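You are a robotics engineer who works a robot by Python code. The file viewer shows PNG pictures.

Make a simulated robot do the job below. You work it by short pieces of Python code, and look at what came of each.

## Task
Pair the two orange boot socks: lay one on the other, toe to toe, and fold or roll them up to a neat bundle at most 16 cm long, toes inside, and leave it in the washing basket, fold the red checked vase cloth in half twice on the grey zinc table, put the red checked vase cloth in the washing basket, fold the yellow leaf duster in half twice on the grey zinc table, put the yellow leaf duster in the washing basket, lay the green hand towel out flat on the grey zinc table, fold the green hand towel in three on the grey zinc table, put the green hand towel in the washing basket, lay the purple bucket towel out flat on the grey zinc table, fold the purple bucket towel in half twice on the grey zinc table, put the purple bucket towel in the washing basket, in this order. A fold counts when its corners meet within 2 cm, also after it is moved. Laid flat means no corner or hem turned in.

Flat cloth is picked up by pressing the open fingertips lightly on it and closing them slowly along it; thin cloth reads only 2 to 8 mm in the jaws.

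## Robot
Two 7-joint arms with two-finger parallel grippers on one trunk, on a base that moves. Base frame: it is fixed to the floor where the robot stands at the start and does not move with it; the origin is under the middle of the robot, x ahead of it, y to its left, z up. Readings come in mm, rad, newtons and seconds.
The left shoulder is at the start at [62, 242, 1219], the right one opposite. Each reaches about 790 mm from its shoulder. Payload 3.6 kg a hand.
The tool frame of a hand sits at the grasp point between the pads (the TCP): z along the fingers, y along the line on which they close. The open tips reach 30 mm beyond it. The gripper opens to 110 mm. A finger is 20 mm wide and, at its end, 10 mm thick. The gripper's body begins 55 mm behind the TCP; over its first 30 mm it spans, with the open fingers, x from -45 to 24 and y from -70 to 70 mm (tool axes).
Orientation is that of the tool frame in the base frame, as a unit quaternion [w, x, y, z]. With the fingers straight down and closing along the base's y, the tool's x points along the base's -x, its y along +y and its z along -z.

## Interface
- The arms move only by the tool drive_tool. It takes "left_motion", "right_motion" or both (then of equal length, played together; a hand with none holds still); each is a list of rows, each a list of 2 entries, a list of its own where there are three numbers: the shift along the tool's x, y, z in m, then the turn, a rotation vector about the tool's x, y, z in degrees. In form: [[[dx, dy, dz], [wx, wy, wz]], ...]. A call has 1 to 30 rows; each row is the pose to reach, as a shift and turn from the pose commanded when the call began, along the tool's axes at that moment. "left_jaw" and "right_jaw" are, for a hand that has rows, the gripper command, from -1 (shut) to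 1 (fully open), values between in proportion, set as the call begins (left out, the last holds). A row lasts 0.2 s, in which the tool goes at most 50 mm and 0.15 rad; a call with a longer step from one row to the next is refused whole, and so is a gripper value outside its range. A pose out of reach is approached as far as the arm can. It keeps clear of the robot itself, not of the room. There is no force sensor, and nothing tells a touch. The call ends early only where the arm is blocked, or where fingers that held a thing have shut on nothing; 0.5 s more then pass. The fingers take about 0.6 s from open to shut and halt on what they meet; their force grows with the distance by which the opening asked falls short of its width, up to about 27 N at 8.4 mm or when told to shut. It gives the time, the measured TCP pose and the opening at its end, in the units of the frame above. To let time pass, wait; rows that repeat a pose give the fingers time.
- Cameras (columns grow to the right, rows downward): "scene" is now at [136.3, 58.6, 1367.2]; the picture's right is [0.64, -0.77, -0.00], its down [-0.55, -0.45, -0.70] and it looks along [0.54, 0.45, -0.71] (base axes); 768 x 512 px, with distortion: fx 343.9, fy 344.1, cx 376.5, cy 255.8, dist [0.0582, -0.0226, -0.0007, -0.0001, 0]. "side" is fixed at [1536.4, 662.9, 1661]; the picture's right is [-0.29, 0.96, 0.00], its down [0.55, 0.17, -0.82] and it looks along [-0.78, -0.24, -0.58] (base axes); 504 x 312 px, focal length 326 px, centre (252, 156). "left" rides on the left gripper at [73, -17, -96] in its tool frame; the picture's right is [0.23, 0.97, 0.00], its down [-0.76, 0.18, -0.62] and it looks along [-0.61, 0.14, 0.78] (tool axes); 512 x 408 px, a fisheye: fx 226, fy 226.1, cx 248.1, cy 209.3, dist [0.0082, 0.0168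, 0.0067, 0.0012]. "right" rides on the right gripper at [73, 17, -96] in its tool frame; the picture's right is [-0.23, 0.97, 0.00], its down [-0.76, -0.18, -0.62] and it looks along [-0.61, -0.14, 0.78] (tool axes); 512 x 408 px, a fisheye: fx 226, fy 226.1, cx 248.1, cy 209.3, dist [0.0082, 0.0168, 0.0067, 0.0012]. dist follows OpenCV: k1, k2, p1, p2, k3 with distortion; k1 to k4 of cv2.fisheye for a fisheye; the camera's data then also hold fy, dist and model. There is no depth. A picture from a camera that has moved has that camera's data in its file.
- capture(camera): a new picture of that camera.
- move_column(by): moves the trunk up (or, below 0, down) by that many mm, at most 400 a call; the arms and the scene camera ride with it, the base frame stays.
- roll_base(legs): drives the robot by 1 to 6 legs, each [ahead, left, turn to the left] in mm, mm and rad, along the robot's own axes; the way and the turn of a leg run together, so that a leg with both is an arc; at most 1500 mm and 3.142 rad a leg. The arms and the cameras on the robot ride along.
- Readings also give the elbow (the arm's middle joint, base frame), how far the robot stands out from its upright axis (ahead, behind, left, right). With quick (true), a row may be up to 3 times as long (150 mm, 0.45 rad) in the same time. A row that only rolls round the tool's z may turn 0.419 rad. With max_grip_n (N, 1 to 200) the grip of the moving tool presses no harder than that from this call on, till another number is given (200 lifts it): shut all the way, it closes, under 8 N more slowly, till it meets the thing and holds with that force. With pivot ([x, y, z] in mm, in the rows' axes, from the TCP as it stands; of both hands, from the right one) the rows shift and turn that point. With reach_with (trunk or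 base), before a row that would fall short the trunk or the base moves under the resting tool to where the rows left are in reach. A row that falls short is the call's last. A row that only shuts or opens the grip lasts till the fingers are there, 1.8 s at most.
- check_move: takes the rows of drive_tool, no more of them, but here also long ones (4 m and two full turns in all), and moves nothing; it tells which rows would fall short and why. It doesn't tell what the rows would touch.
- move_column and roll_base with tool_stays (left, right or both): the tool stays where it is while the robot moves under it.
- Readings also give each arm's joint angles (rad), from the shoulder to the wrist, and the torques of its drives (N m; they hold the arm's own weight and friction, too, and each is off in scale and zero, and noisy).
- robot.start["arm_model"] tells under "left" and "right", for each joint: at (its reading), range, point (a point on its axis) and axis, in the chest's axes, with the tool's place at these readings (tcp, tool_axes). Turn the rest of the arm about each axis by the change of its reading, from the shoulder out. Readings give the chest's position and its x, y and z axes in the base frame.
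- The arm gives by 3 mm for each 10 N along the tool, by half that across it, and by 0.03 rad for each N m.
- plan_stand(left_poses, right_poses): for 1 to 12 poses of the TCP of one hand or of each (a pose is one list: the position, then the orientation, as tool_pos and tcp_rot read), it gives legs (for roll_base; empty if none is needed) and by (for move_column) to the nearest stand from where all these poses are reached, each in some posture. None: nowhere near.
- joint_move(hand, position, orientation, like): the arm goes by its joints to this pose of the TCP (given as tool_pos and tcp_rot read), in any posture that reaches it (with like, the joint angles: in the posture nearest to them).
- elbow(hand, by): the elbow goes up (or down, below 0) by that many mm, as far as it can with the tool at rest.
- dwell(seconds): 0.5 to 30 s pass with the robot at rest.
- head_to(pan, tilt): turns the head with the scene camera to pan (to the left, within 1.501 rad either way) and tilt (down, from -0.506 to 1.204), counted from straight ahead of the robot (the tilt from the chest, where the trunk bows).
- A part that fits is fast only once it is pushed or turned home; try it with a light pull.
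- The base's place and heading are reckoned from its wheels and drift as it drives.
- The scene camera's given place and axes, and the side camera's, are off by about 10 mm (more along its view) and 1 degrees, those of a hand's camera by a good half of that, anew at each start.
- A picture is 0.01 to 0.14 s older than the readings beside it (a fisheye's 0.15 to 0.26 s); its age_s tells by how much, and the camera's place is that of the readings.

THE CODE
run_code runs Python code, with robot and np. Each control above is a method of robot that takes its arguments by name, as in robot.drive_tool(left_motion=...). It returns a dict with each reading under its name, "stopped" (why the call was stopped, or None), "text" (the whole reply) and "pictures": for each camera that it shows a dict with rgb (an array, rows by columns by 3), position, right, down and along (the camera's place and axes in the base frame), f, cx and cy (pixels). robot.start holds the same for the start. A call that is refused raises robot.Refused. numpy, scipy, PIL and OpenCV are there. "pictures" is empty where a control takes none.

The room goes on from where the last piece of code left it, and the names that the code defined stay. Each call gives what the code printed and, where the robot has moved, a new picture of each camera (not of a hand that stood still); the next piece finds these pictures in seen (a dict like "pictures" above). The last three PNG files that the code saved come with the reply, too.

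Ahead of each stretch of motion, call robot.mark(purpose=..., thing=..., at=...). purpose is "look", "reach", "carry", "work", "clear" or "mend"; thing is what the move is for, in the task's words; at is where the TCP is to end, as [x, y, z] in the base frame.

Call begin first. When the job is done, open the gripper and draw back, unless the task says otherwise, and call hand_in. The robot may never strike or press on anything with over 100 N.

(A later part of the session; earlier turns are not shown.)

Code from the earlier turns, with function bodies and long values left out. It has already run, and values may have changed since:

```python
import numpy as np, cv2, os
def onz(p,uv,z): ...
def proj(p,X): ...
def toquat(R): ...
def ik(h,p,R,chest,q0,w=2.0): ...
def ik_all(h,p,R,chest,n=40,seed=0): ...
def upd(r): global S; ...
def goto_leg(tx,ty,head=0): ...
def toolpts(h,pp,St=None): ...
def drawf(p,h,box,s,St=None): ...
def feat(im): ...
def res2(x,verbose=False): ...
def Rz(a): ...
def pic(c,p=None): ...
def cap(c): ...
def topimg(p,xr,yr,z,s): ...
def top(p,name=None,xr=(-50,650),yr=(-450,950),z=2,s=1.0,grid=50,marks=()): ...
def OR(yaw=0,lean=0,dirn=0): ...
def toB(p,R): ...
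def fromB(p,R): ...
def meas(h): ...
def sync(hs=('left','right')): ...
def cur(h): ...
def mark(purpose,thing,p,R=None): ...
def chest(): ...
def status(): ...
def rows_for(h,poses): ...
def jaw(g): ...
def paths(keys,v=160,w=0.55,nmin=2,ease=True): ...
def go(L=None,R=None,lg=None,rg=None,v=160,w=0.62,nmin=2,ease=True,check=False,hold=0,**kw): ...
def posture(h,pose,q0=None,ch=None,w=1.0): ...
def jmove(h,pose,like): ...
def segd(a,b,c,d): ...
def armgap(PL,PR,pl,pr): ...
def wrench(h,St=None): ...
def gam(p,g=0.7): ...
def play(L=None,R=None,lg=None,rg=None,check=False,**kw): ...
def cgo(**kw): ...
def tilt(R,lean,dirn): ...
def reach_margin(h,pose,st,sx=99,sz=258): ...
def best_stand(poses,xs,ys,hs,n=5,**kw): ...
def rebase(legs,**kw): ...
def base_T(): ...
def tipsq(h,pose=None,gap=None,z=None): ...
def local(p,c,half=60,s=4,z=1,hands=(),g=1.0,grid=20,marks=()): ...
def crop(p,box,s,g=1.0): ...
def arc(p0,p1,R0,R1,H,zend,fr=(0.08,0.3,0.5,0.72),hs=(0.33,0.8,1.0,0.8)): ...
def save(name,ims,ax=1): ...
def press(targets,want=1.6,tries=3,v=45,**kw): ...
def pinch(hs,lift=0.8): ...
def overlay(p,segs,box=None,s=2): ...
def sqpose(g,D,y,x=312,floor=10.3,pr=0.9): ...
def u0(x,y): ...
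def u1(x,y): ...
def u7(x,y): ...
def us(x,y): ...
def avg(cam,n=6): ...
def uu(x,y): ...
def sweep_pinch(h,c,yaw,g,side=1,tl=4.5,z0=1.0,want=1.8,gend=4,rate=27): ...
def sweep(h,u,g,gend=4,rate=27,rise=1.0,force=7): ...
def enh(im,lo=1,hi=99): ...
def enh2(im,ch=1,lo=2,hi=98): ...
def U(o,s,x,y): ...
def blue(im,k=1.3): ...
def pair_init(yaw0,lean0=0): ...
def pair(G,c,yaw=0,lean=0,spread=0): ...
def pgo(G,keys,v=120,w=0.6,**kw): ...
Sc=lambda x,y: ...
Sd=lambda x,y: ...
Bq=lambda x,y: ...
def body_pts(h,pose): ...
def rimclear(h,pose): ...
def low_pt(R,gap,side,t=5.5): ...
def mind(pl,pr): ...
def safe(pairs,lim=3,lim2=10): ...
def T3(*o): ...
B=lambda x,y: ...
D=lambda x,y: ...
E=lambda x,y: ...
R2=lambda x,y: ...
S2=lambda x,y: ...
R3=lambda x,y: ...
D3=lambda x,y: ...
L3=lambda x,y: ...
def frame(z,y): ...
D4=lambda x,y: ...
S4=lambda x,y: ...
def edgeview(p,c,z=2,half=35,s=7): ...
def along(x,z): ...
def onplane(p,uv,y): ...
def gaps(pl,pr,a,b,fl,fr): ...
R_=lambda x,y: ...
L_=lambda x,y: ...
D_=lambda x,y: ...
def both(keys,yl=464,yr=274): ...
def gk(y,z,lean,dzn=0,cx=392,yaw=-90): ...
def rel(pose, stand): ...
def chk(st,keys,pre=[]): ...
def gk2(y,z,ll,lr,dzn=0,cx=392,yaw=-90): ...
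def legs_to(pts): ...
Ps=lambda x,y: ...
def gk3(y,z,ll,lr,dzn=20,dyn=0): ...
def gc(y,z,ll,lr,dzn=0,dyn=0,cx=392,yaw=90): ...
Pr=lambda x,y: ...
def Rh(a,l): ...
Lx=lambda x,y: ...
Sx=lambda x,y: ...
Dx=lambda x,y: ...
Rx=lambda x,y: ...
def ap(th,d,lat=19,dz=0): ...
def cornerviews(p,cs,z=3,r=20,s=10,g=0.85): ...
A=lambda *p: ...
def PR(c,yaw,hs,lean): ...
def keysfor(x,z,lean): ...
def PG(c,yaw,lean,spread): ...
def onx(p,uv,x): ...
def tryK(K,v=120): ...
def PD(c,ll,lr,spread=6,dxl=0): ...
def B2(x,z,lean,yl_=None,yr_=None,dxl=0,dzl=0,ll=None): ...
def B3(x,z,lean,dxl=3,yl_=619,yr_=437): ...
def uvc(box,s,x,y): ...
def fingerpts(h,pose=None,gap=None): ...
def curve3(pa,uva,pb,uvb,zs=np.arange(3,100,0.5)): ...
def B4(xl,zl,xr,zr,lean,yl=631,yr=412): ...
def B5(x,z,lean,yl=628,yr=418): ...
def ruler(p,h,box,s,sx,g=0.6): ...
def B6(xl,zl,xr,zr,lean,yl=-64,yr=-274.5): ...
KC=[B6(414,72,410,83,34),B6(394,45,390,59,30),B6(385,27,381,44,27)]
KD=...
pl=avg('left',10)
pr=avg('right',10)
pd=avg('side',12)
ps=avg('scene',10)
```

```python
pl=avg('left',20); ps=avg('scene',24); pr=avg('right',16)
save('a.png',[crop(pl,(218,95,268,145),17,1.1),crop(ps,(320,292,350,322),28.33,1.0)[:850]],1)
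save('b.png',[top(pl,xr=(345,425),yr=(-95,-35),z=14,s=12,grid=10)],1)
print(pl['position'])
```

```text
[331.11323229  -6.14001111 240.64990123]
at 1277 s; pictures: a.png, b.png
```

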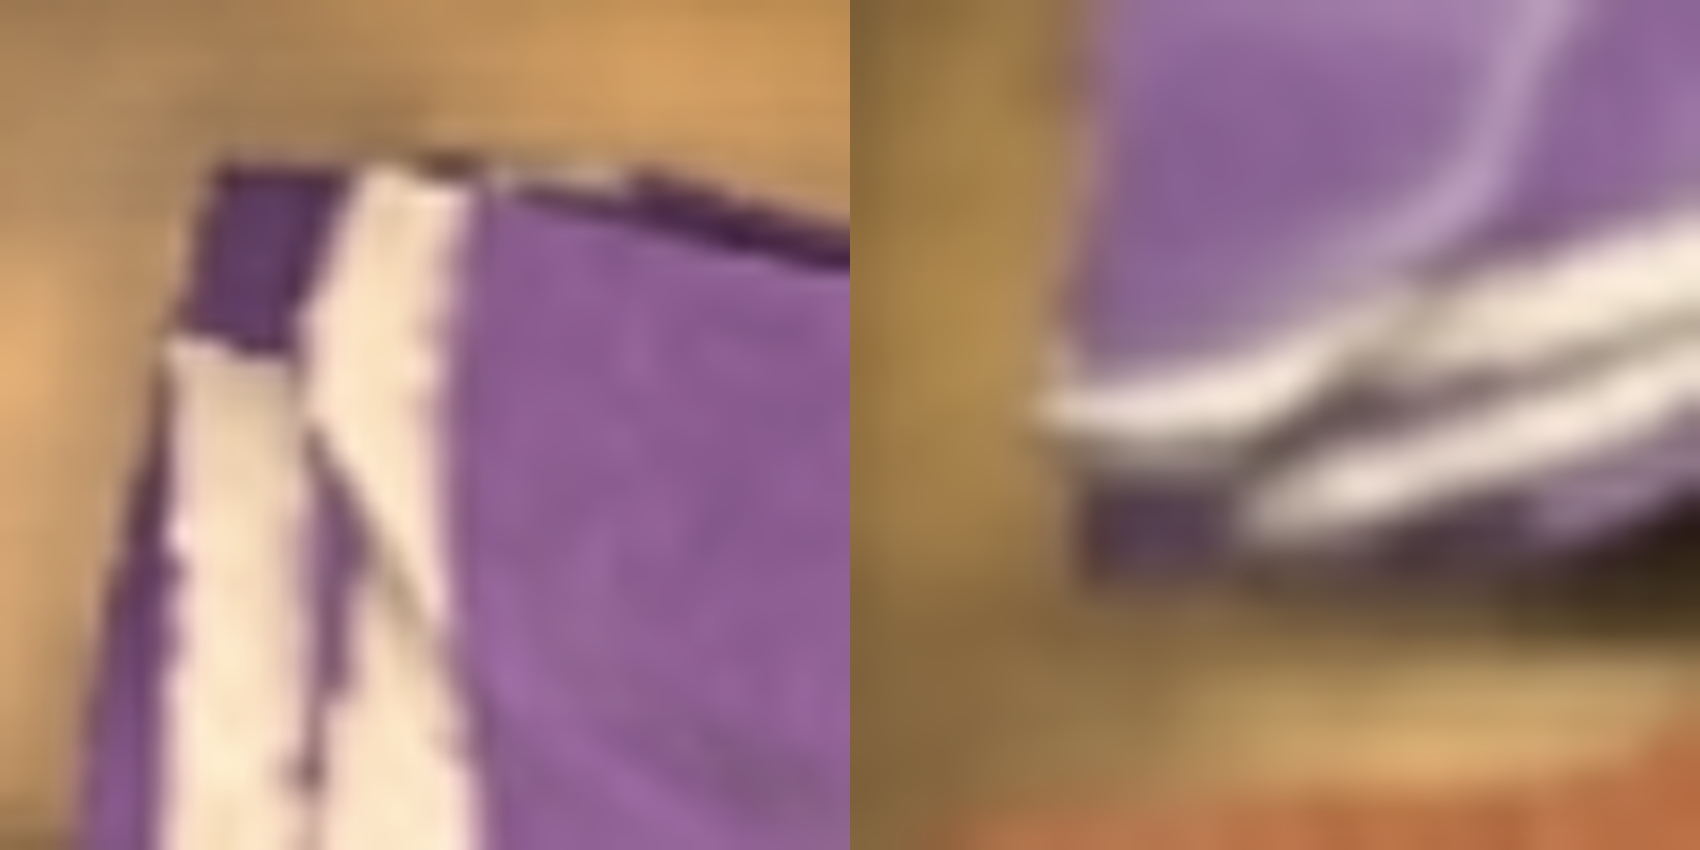

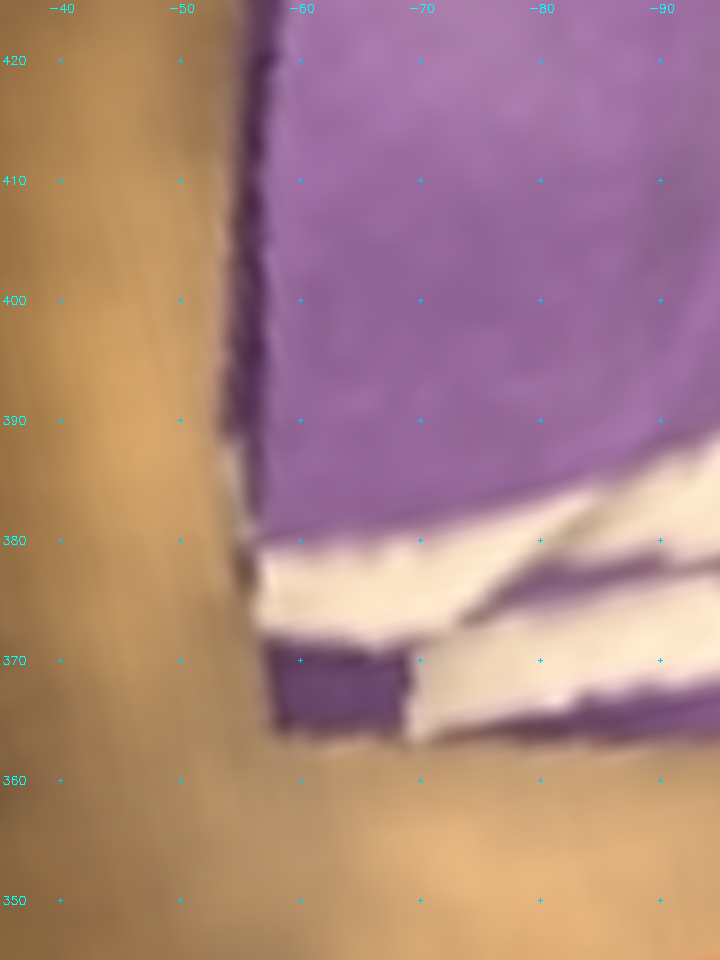

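```python
bl=(218,95); bs=(320,292)
P={'B+':((218,168),(1082-850,590)),'B-':((165,335),(1225-850,560)),'T-':((362,165),(1030-850,420))}
Xb=onz(pl,[uvc(bl,17,*P['B+'][0])],14.5); bias=np.array(uvc(bs,28.33,*P['B+'][1]))-proj(ps,Xb)[0]; print(bias)
X={}
for k,(a,c) in P.items():
    X[k],e=T3((pl,uvc(bl,17,*a)),(ps,tuple(np.array(uvc(bs,28.33,*c))-bias))); print(k,X[k],e)
s1=onz(pl,[uvc(bl,17,635,178)],12.5)[0]; X['T+']=s1+[-19,-2,0]; print('T+',X['T+'].round(1))
import itertools
print({a+b:round(float(np.linalg.norm(X[a]-X[b])),1) for a,b in itertools.combinations(X,2)})
save('a.png',[crop(pr,(145,45,285,135),6,0.9),crop(pr,(300,55,400,145),6,0.9)],1)
save('b.png',[top(pr,xr=(215,560),yr=(-370,-220),z=18,s=3,grid=20),top(pl,xr=(215,560),yr=(-300,-25),z=22,s=3,grid=20)],1)
```

```text
[1.15266116 2.52791634]
B+ [363.9 -57.9  14.5] [0. 0.]
B- [362.7 -68.2  18.3] [0.5 0.5]
T- [370.6 -54.3  24.9] [0.5 0.5]
T+ [370.  -56.2  12.5]
{'B+B-': 11.0, 'B+T-': 12.9, 'B+T+': 6.7, 'B-T-': 17.3, 'B-T+': 15.2, 'T-T+': 12.6}
at 1277 s; pictures: a.png, b.png
```

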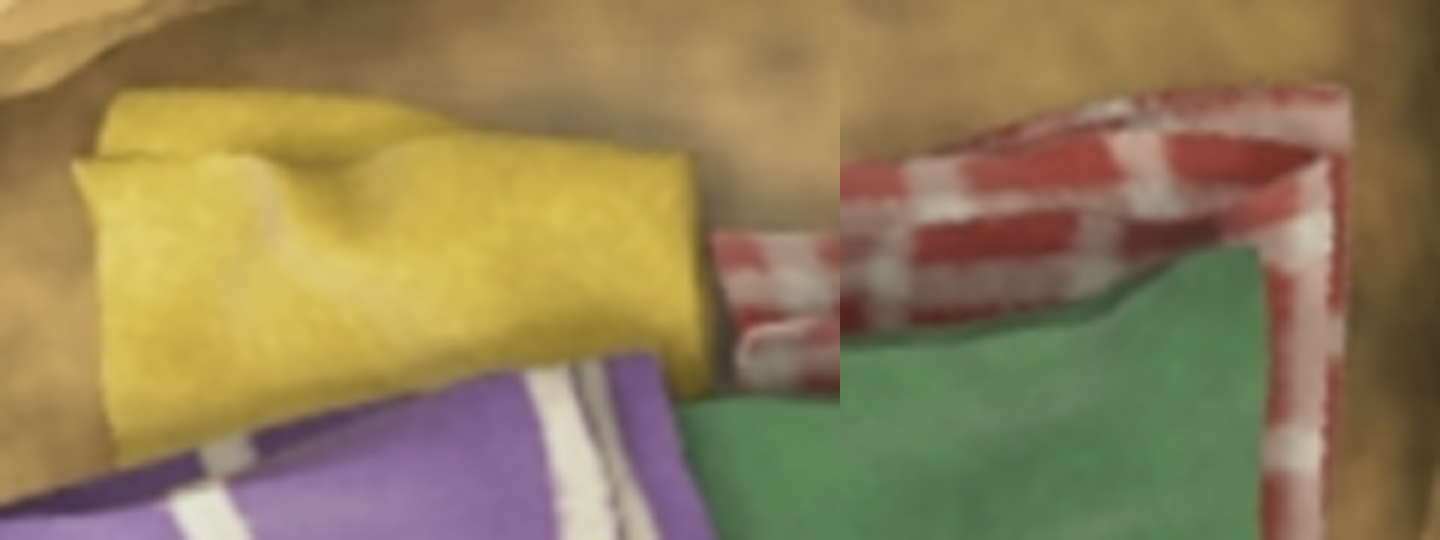

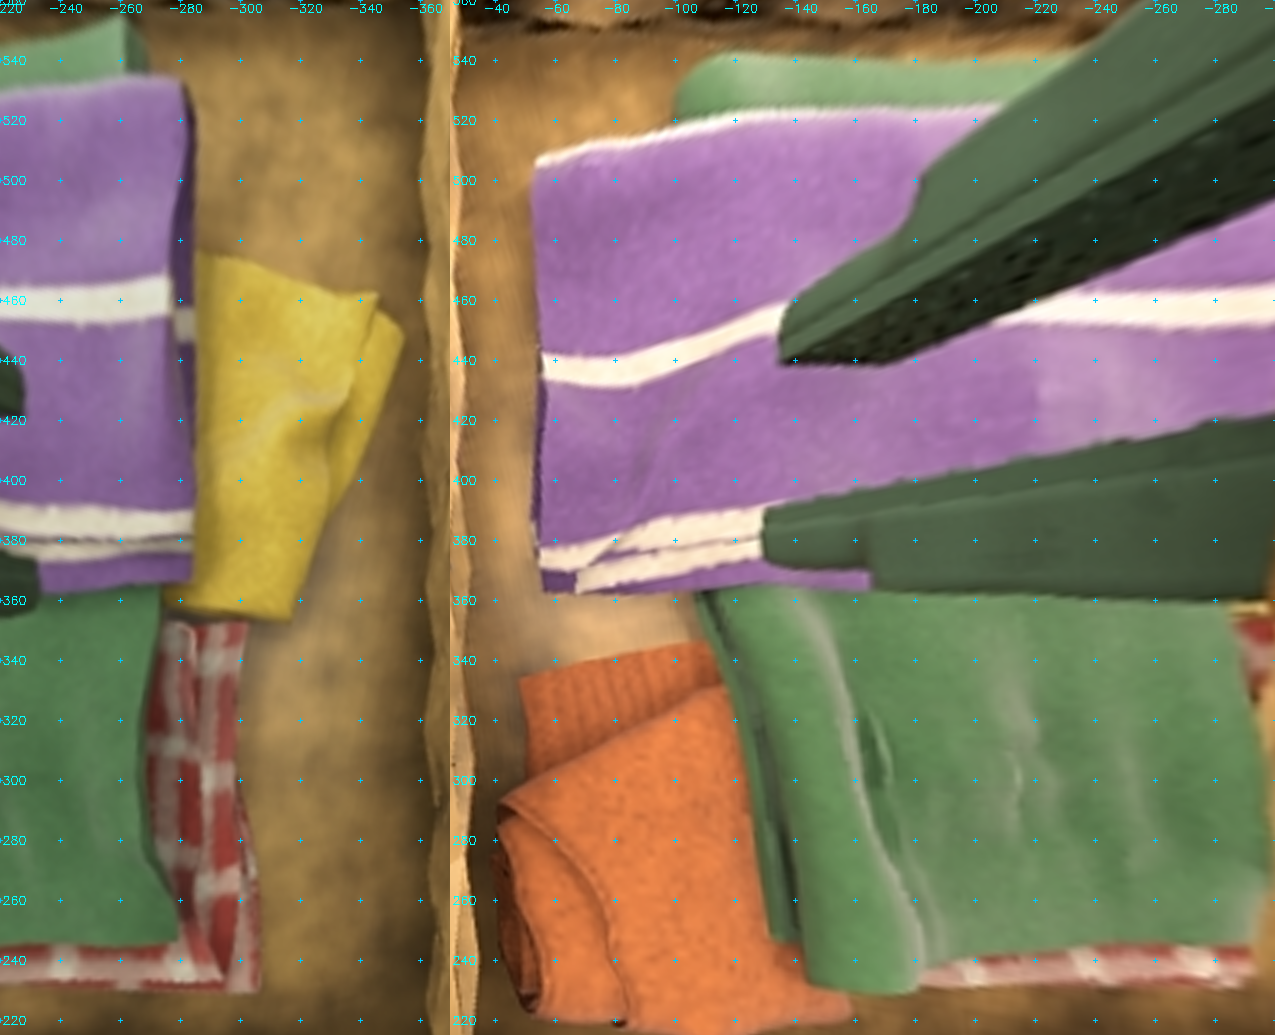

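```python
plA=pl; prA=pr
K=[B6(300,140,300,142,22,-80,-270),B6(235,150,235,152,35,-80,-275)]
print(tryK(K)); print(safe(K))
mark('clear','purple bucket towel',*K[-1][0])
cgo(L=[k[0] for k in K],R=[k[1] for k in K],v=130,lg=80,rg=80)
status()
pl=avg('left',20); pr=avg('right',16); ps=avg('scene',16); pd=avg('side',12)
u=proj(pl,[X['B+']])[0]; print(u)
bx=(int(u[0])-20,int(u[1])-15,int(u[0])+25,int(u[1])+30); print(bx)
save('a.png',[crop(pl,bx,20,1.1)],1)
```

```text
(8, 'every row is in reach')
[(102, 195), (134, 227)] [(104, 197), (136, 229)] 100
[(129, 183), (None, 218)] [(131, 185), (None, 220)] 105
True
left tip [234.8 -79.9 150.7] err [-0.2  0.1  0.7] rot [-0.3 -0.2 -0.1] gap 79.6 q [ 1.77  0.42 -1.96  2.05  1.34 -1.57  0.74] tau [13.2  0.4  4.5  0.2 -0.4 -0.4  0.1] el [ 99. 192. 433.]
right tip [ 234.9 -274.2  151.8] err [-0.1  0.8 -0.2] rot [ 0.3 -0.2 -0. ] gap 80.3 q [ 1.51  0.64 -1.68  2.12  1.28 -1.71  0.51] tau [12.5 -0.   7.4  0.5 -0.8 -0.3  0. ] el [  51. -556.  368.]
[275.54621501 102.20785519]
(255, 87, 300, 132)
at 1279 s; pictures: scene, right, left, side, a.png
```

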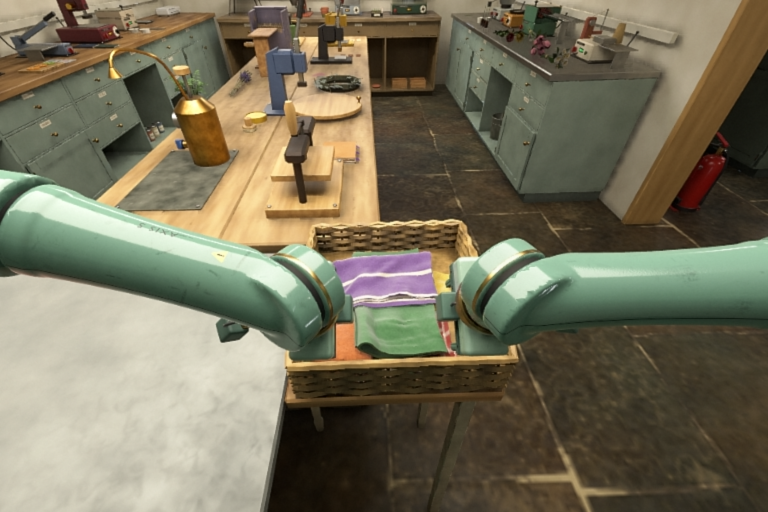

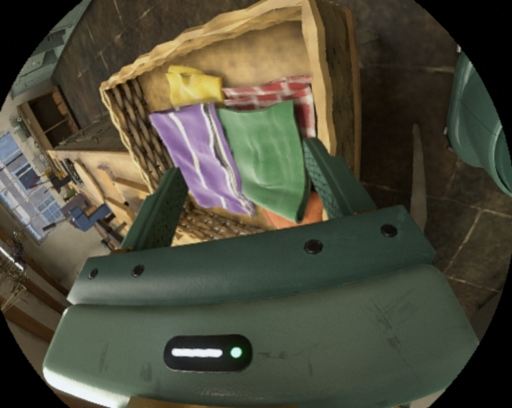

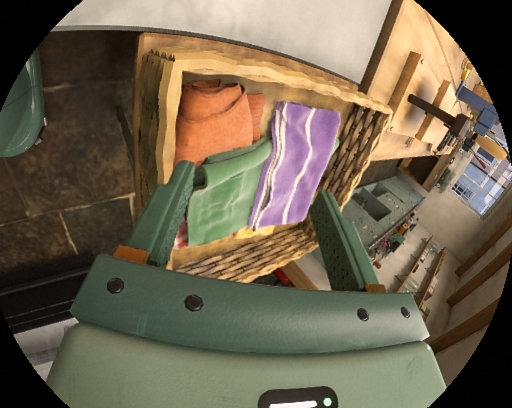

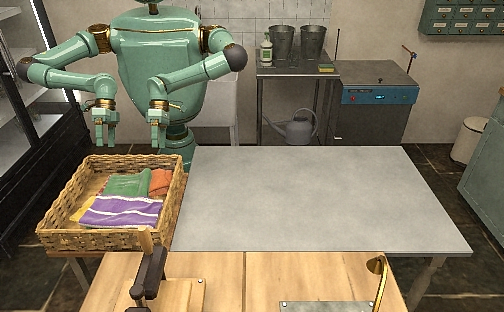

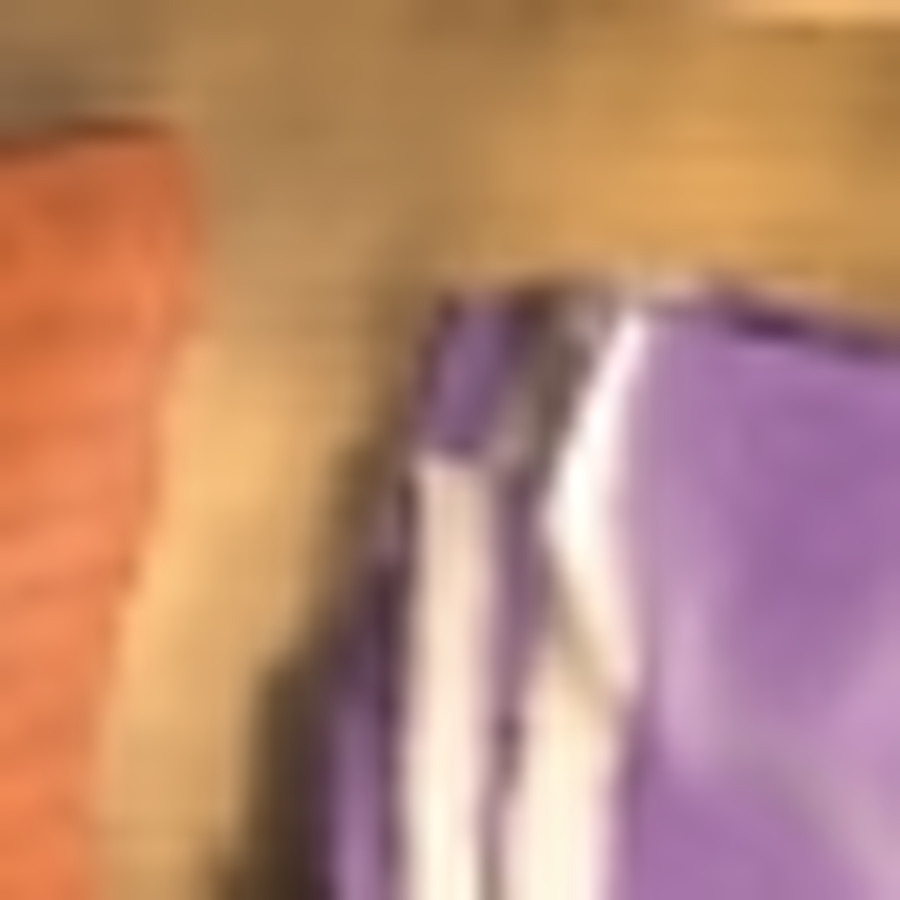

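```python
status()
a={'B+':(218,168),'B-':(165,335),'T-':(362,165)}
b={'B+':(445,290),'B-':(418,455),'T-':(625,308)}
P={}
for k in a:
    r=T3((plA,uvc((218,95),17,*a[k])),(pl,uvc((255,87),20,*b[k])))
    print(k,r)
ps=avg('scene',3); pd=avg('side',3)
save('a.png',[crop(pl,(255,87,300,117),20,0.8)],0)
from PIL import Image
Image.fromarray(np.clip(ps['rgb'],0,255).astype('uint8')).resize((1536,1024),Image.LANCZOS).save('b.png')
Image.fromarray(np.clip(pd['rgb'],0,255).astype('uint8')).resize((1512,936),Image.LANCZOS).save('c.png')
```

```text
left tip [234.8 -79.9 150.7] err [-0.2  0.1  0.7] rot [-0.3 -0.2 -0.1] gap 79.6 q [ 1.77  0.42 -1.96  2.05  1.34 -1.57  0.74] tau [13.2  0.4  4.5  0.2 -0.4 -0.4  0.1] el [ 99. 192. 433.]
right tip [ 234.9 -274.2  151.8] err [-0.1  0.8 -0.2] rot [ 0.3 -0.2 -0. ] gap 80.3 q [ 1.51  0.64 -1.68  2.12  1.28 -1.71  0.51] tau [12.5 -0.   7.4  0.5 -0.8 -0.3  0. ] el [  51. -556.  368.]
B+ (array([363.6, -56.5,  16.6]), array([0.9, 0.9]))
B- (array([362.2, -66.8,  20. ]), array([0.5, 0.5]))
T- (array([370.1, -53.2,  26.2]), array([0.4, 0.4]))
at 1279 s; pictures: a.png, b.png, c.png
```

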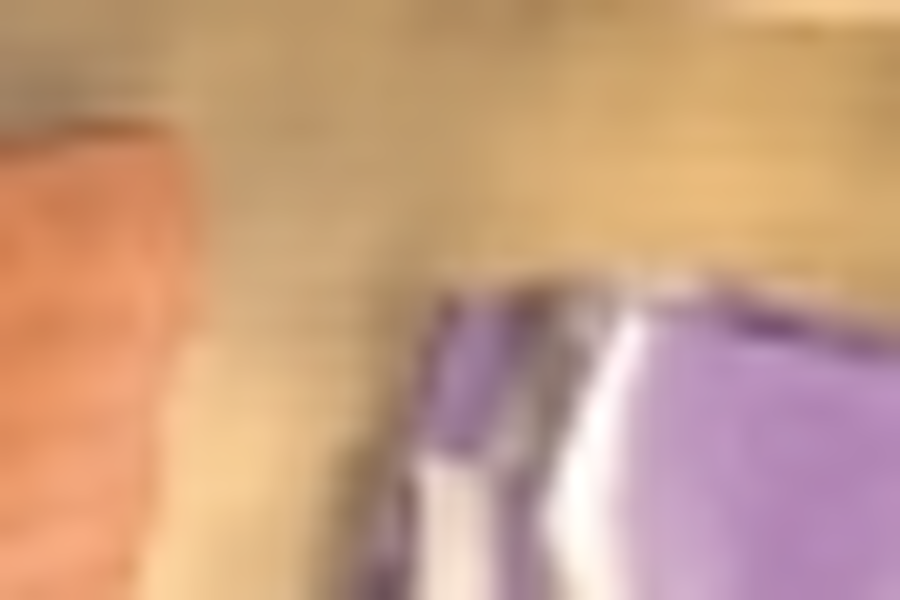

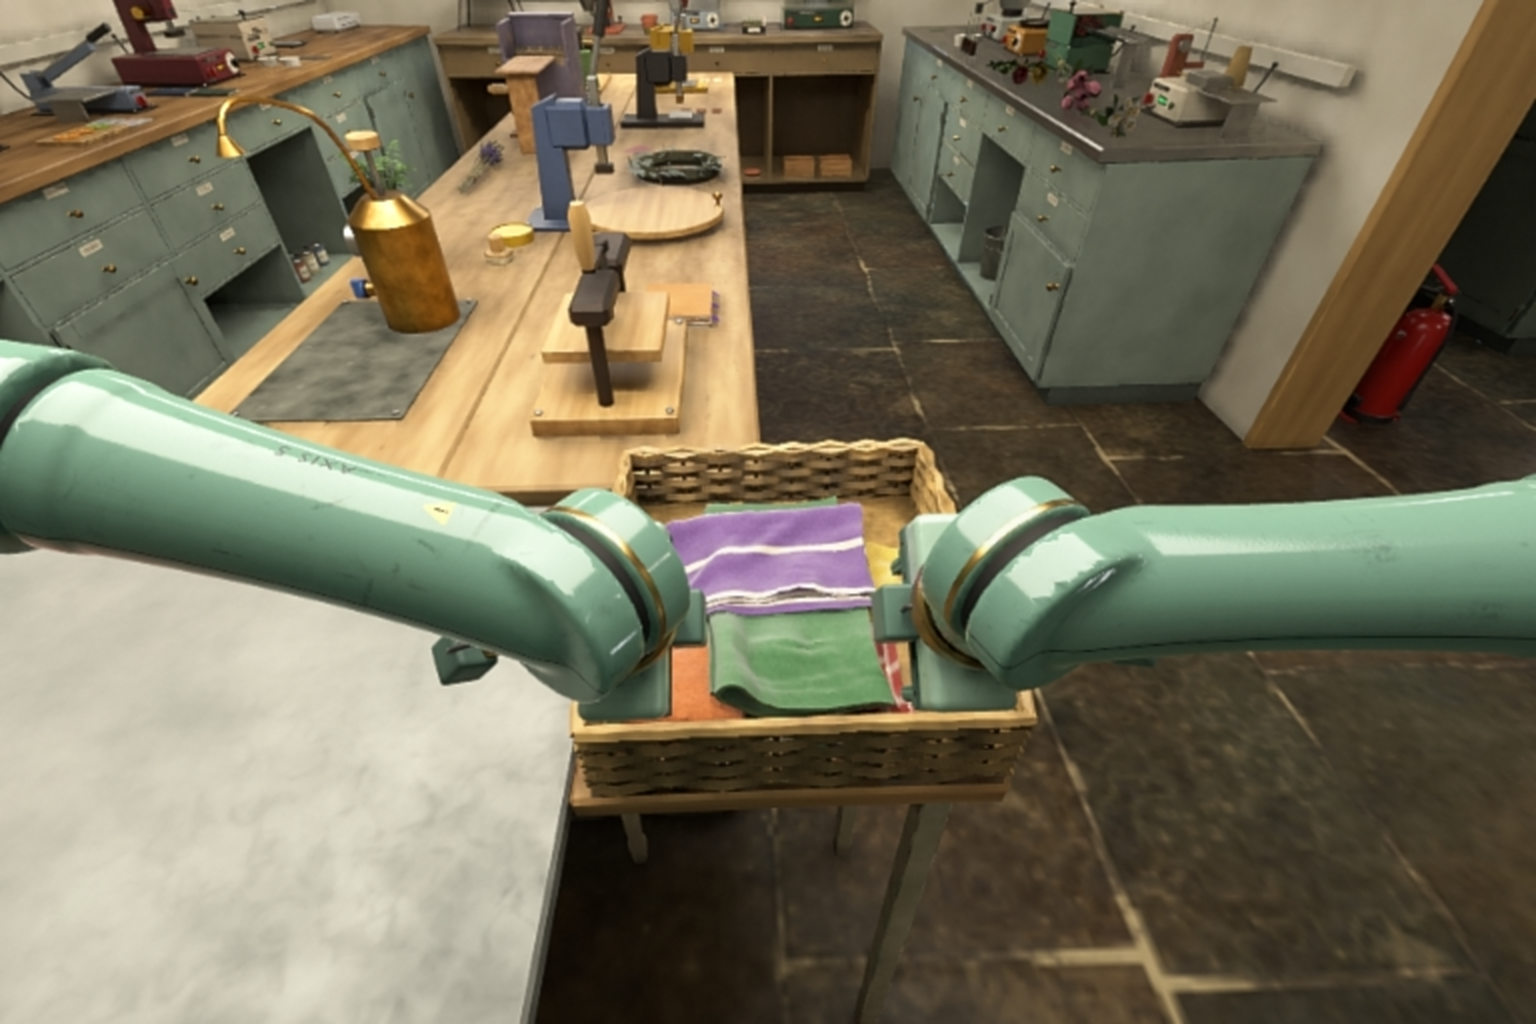

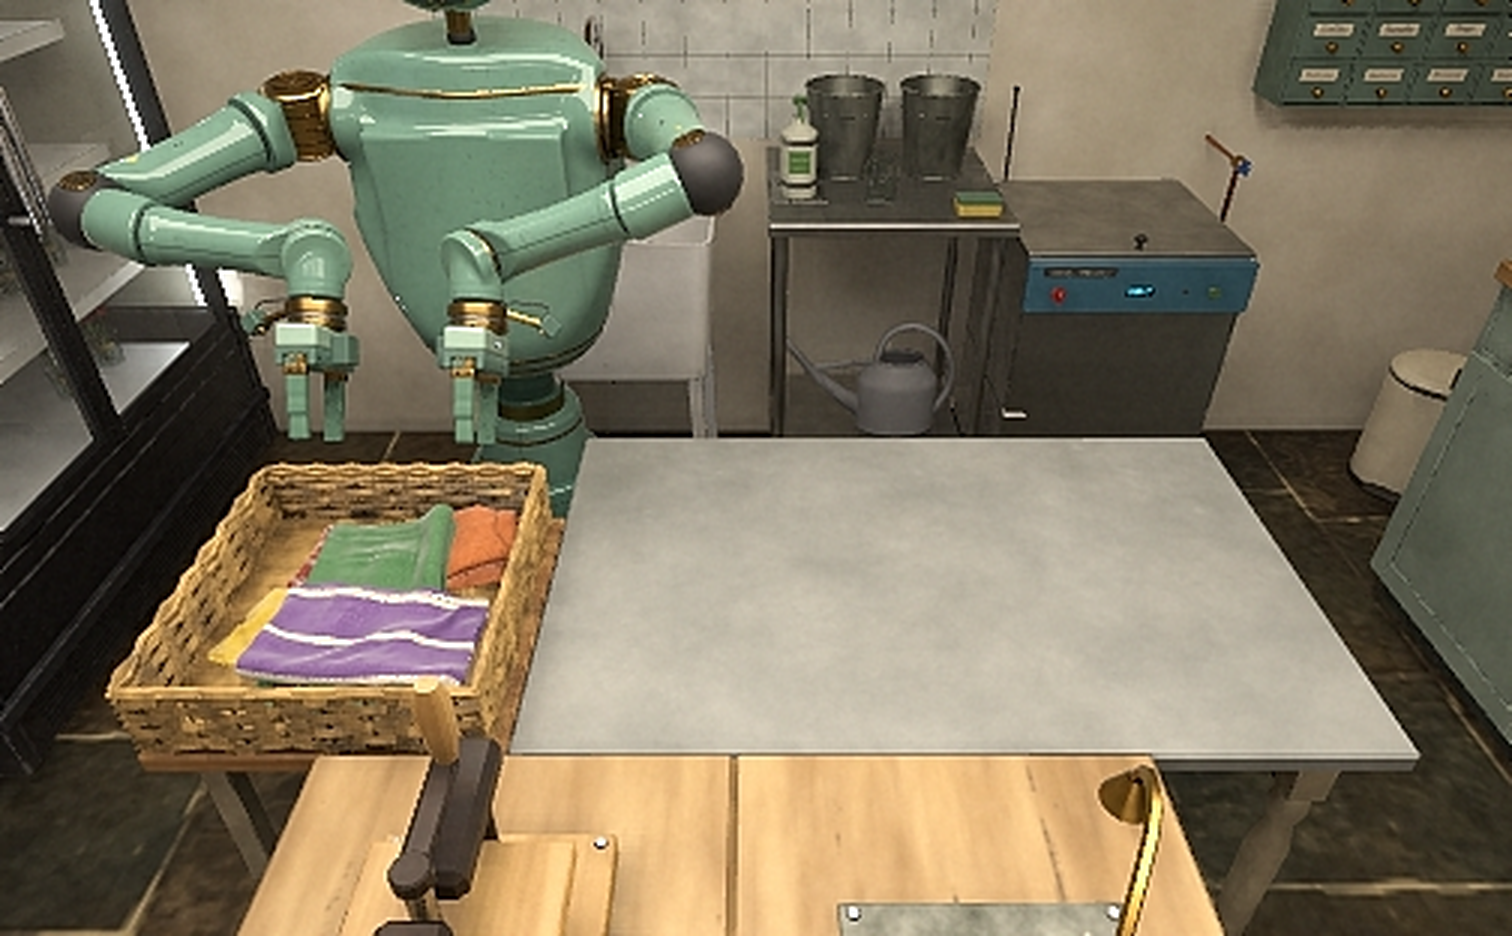

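Request:
hand_in()

```text
Handed in.
```

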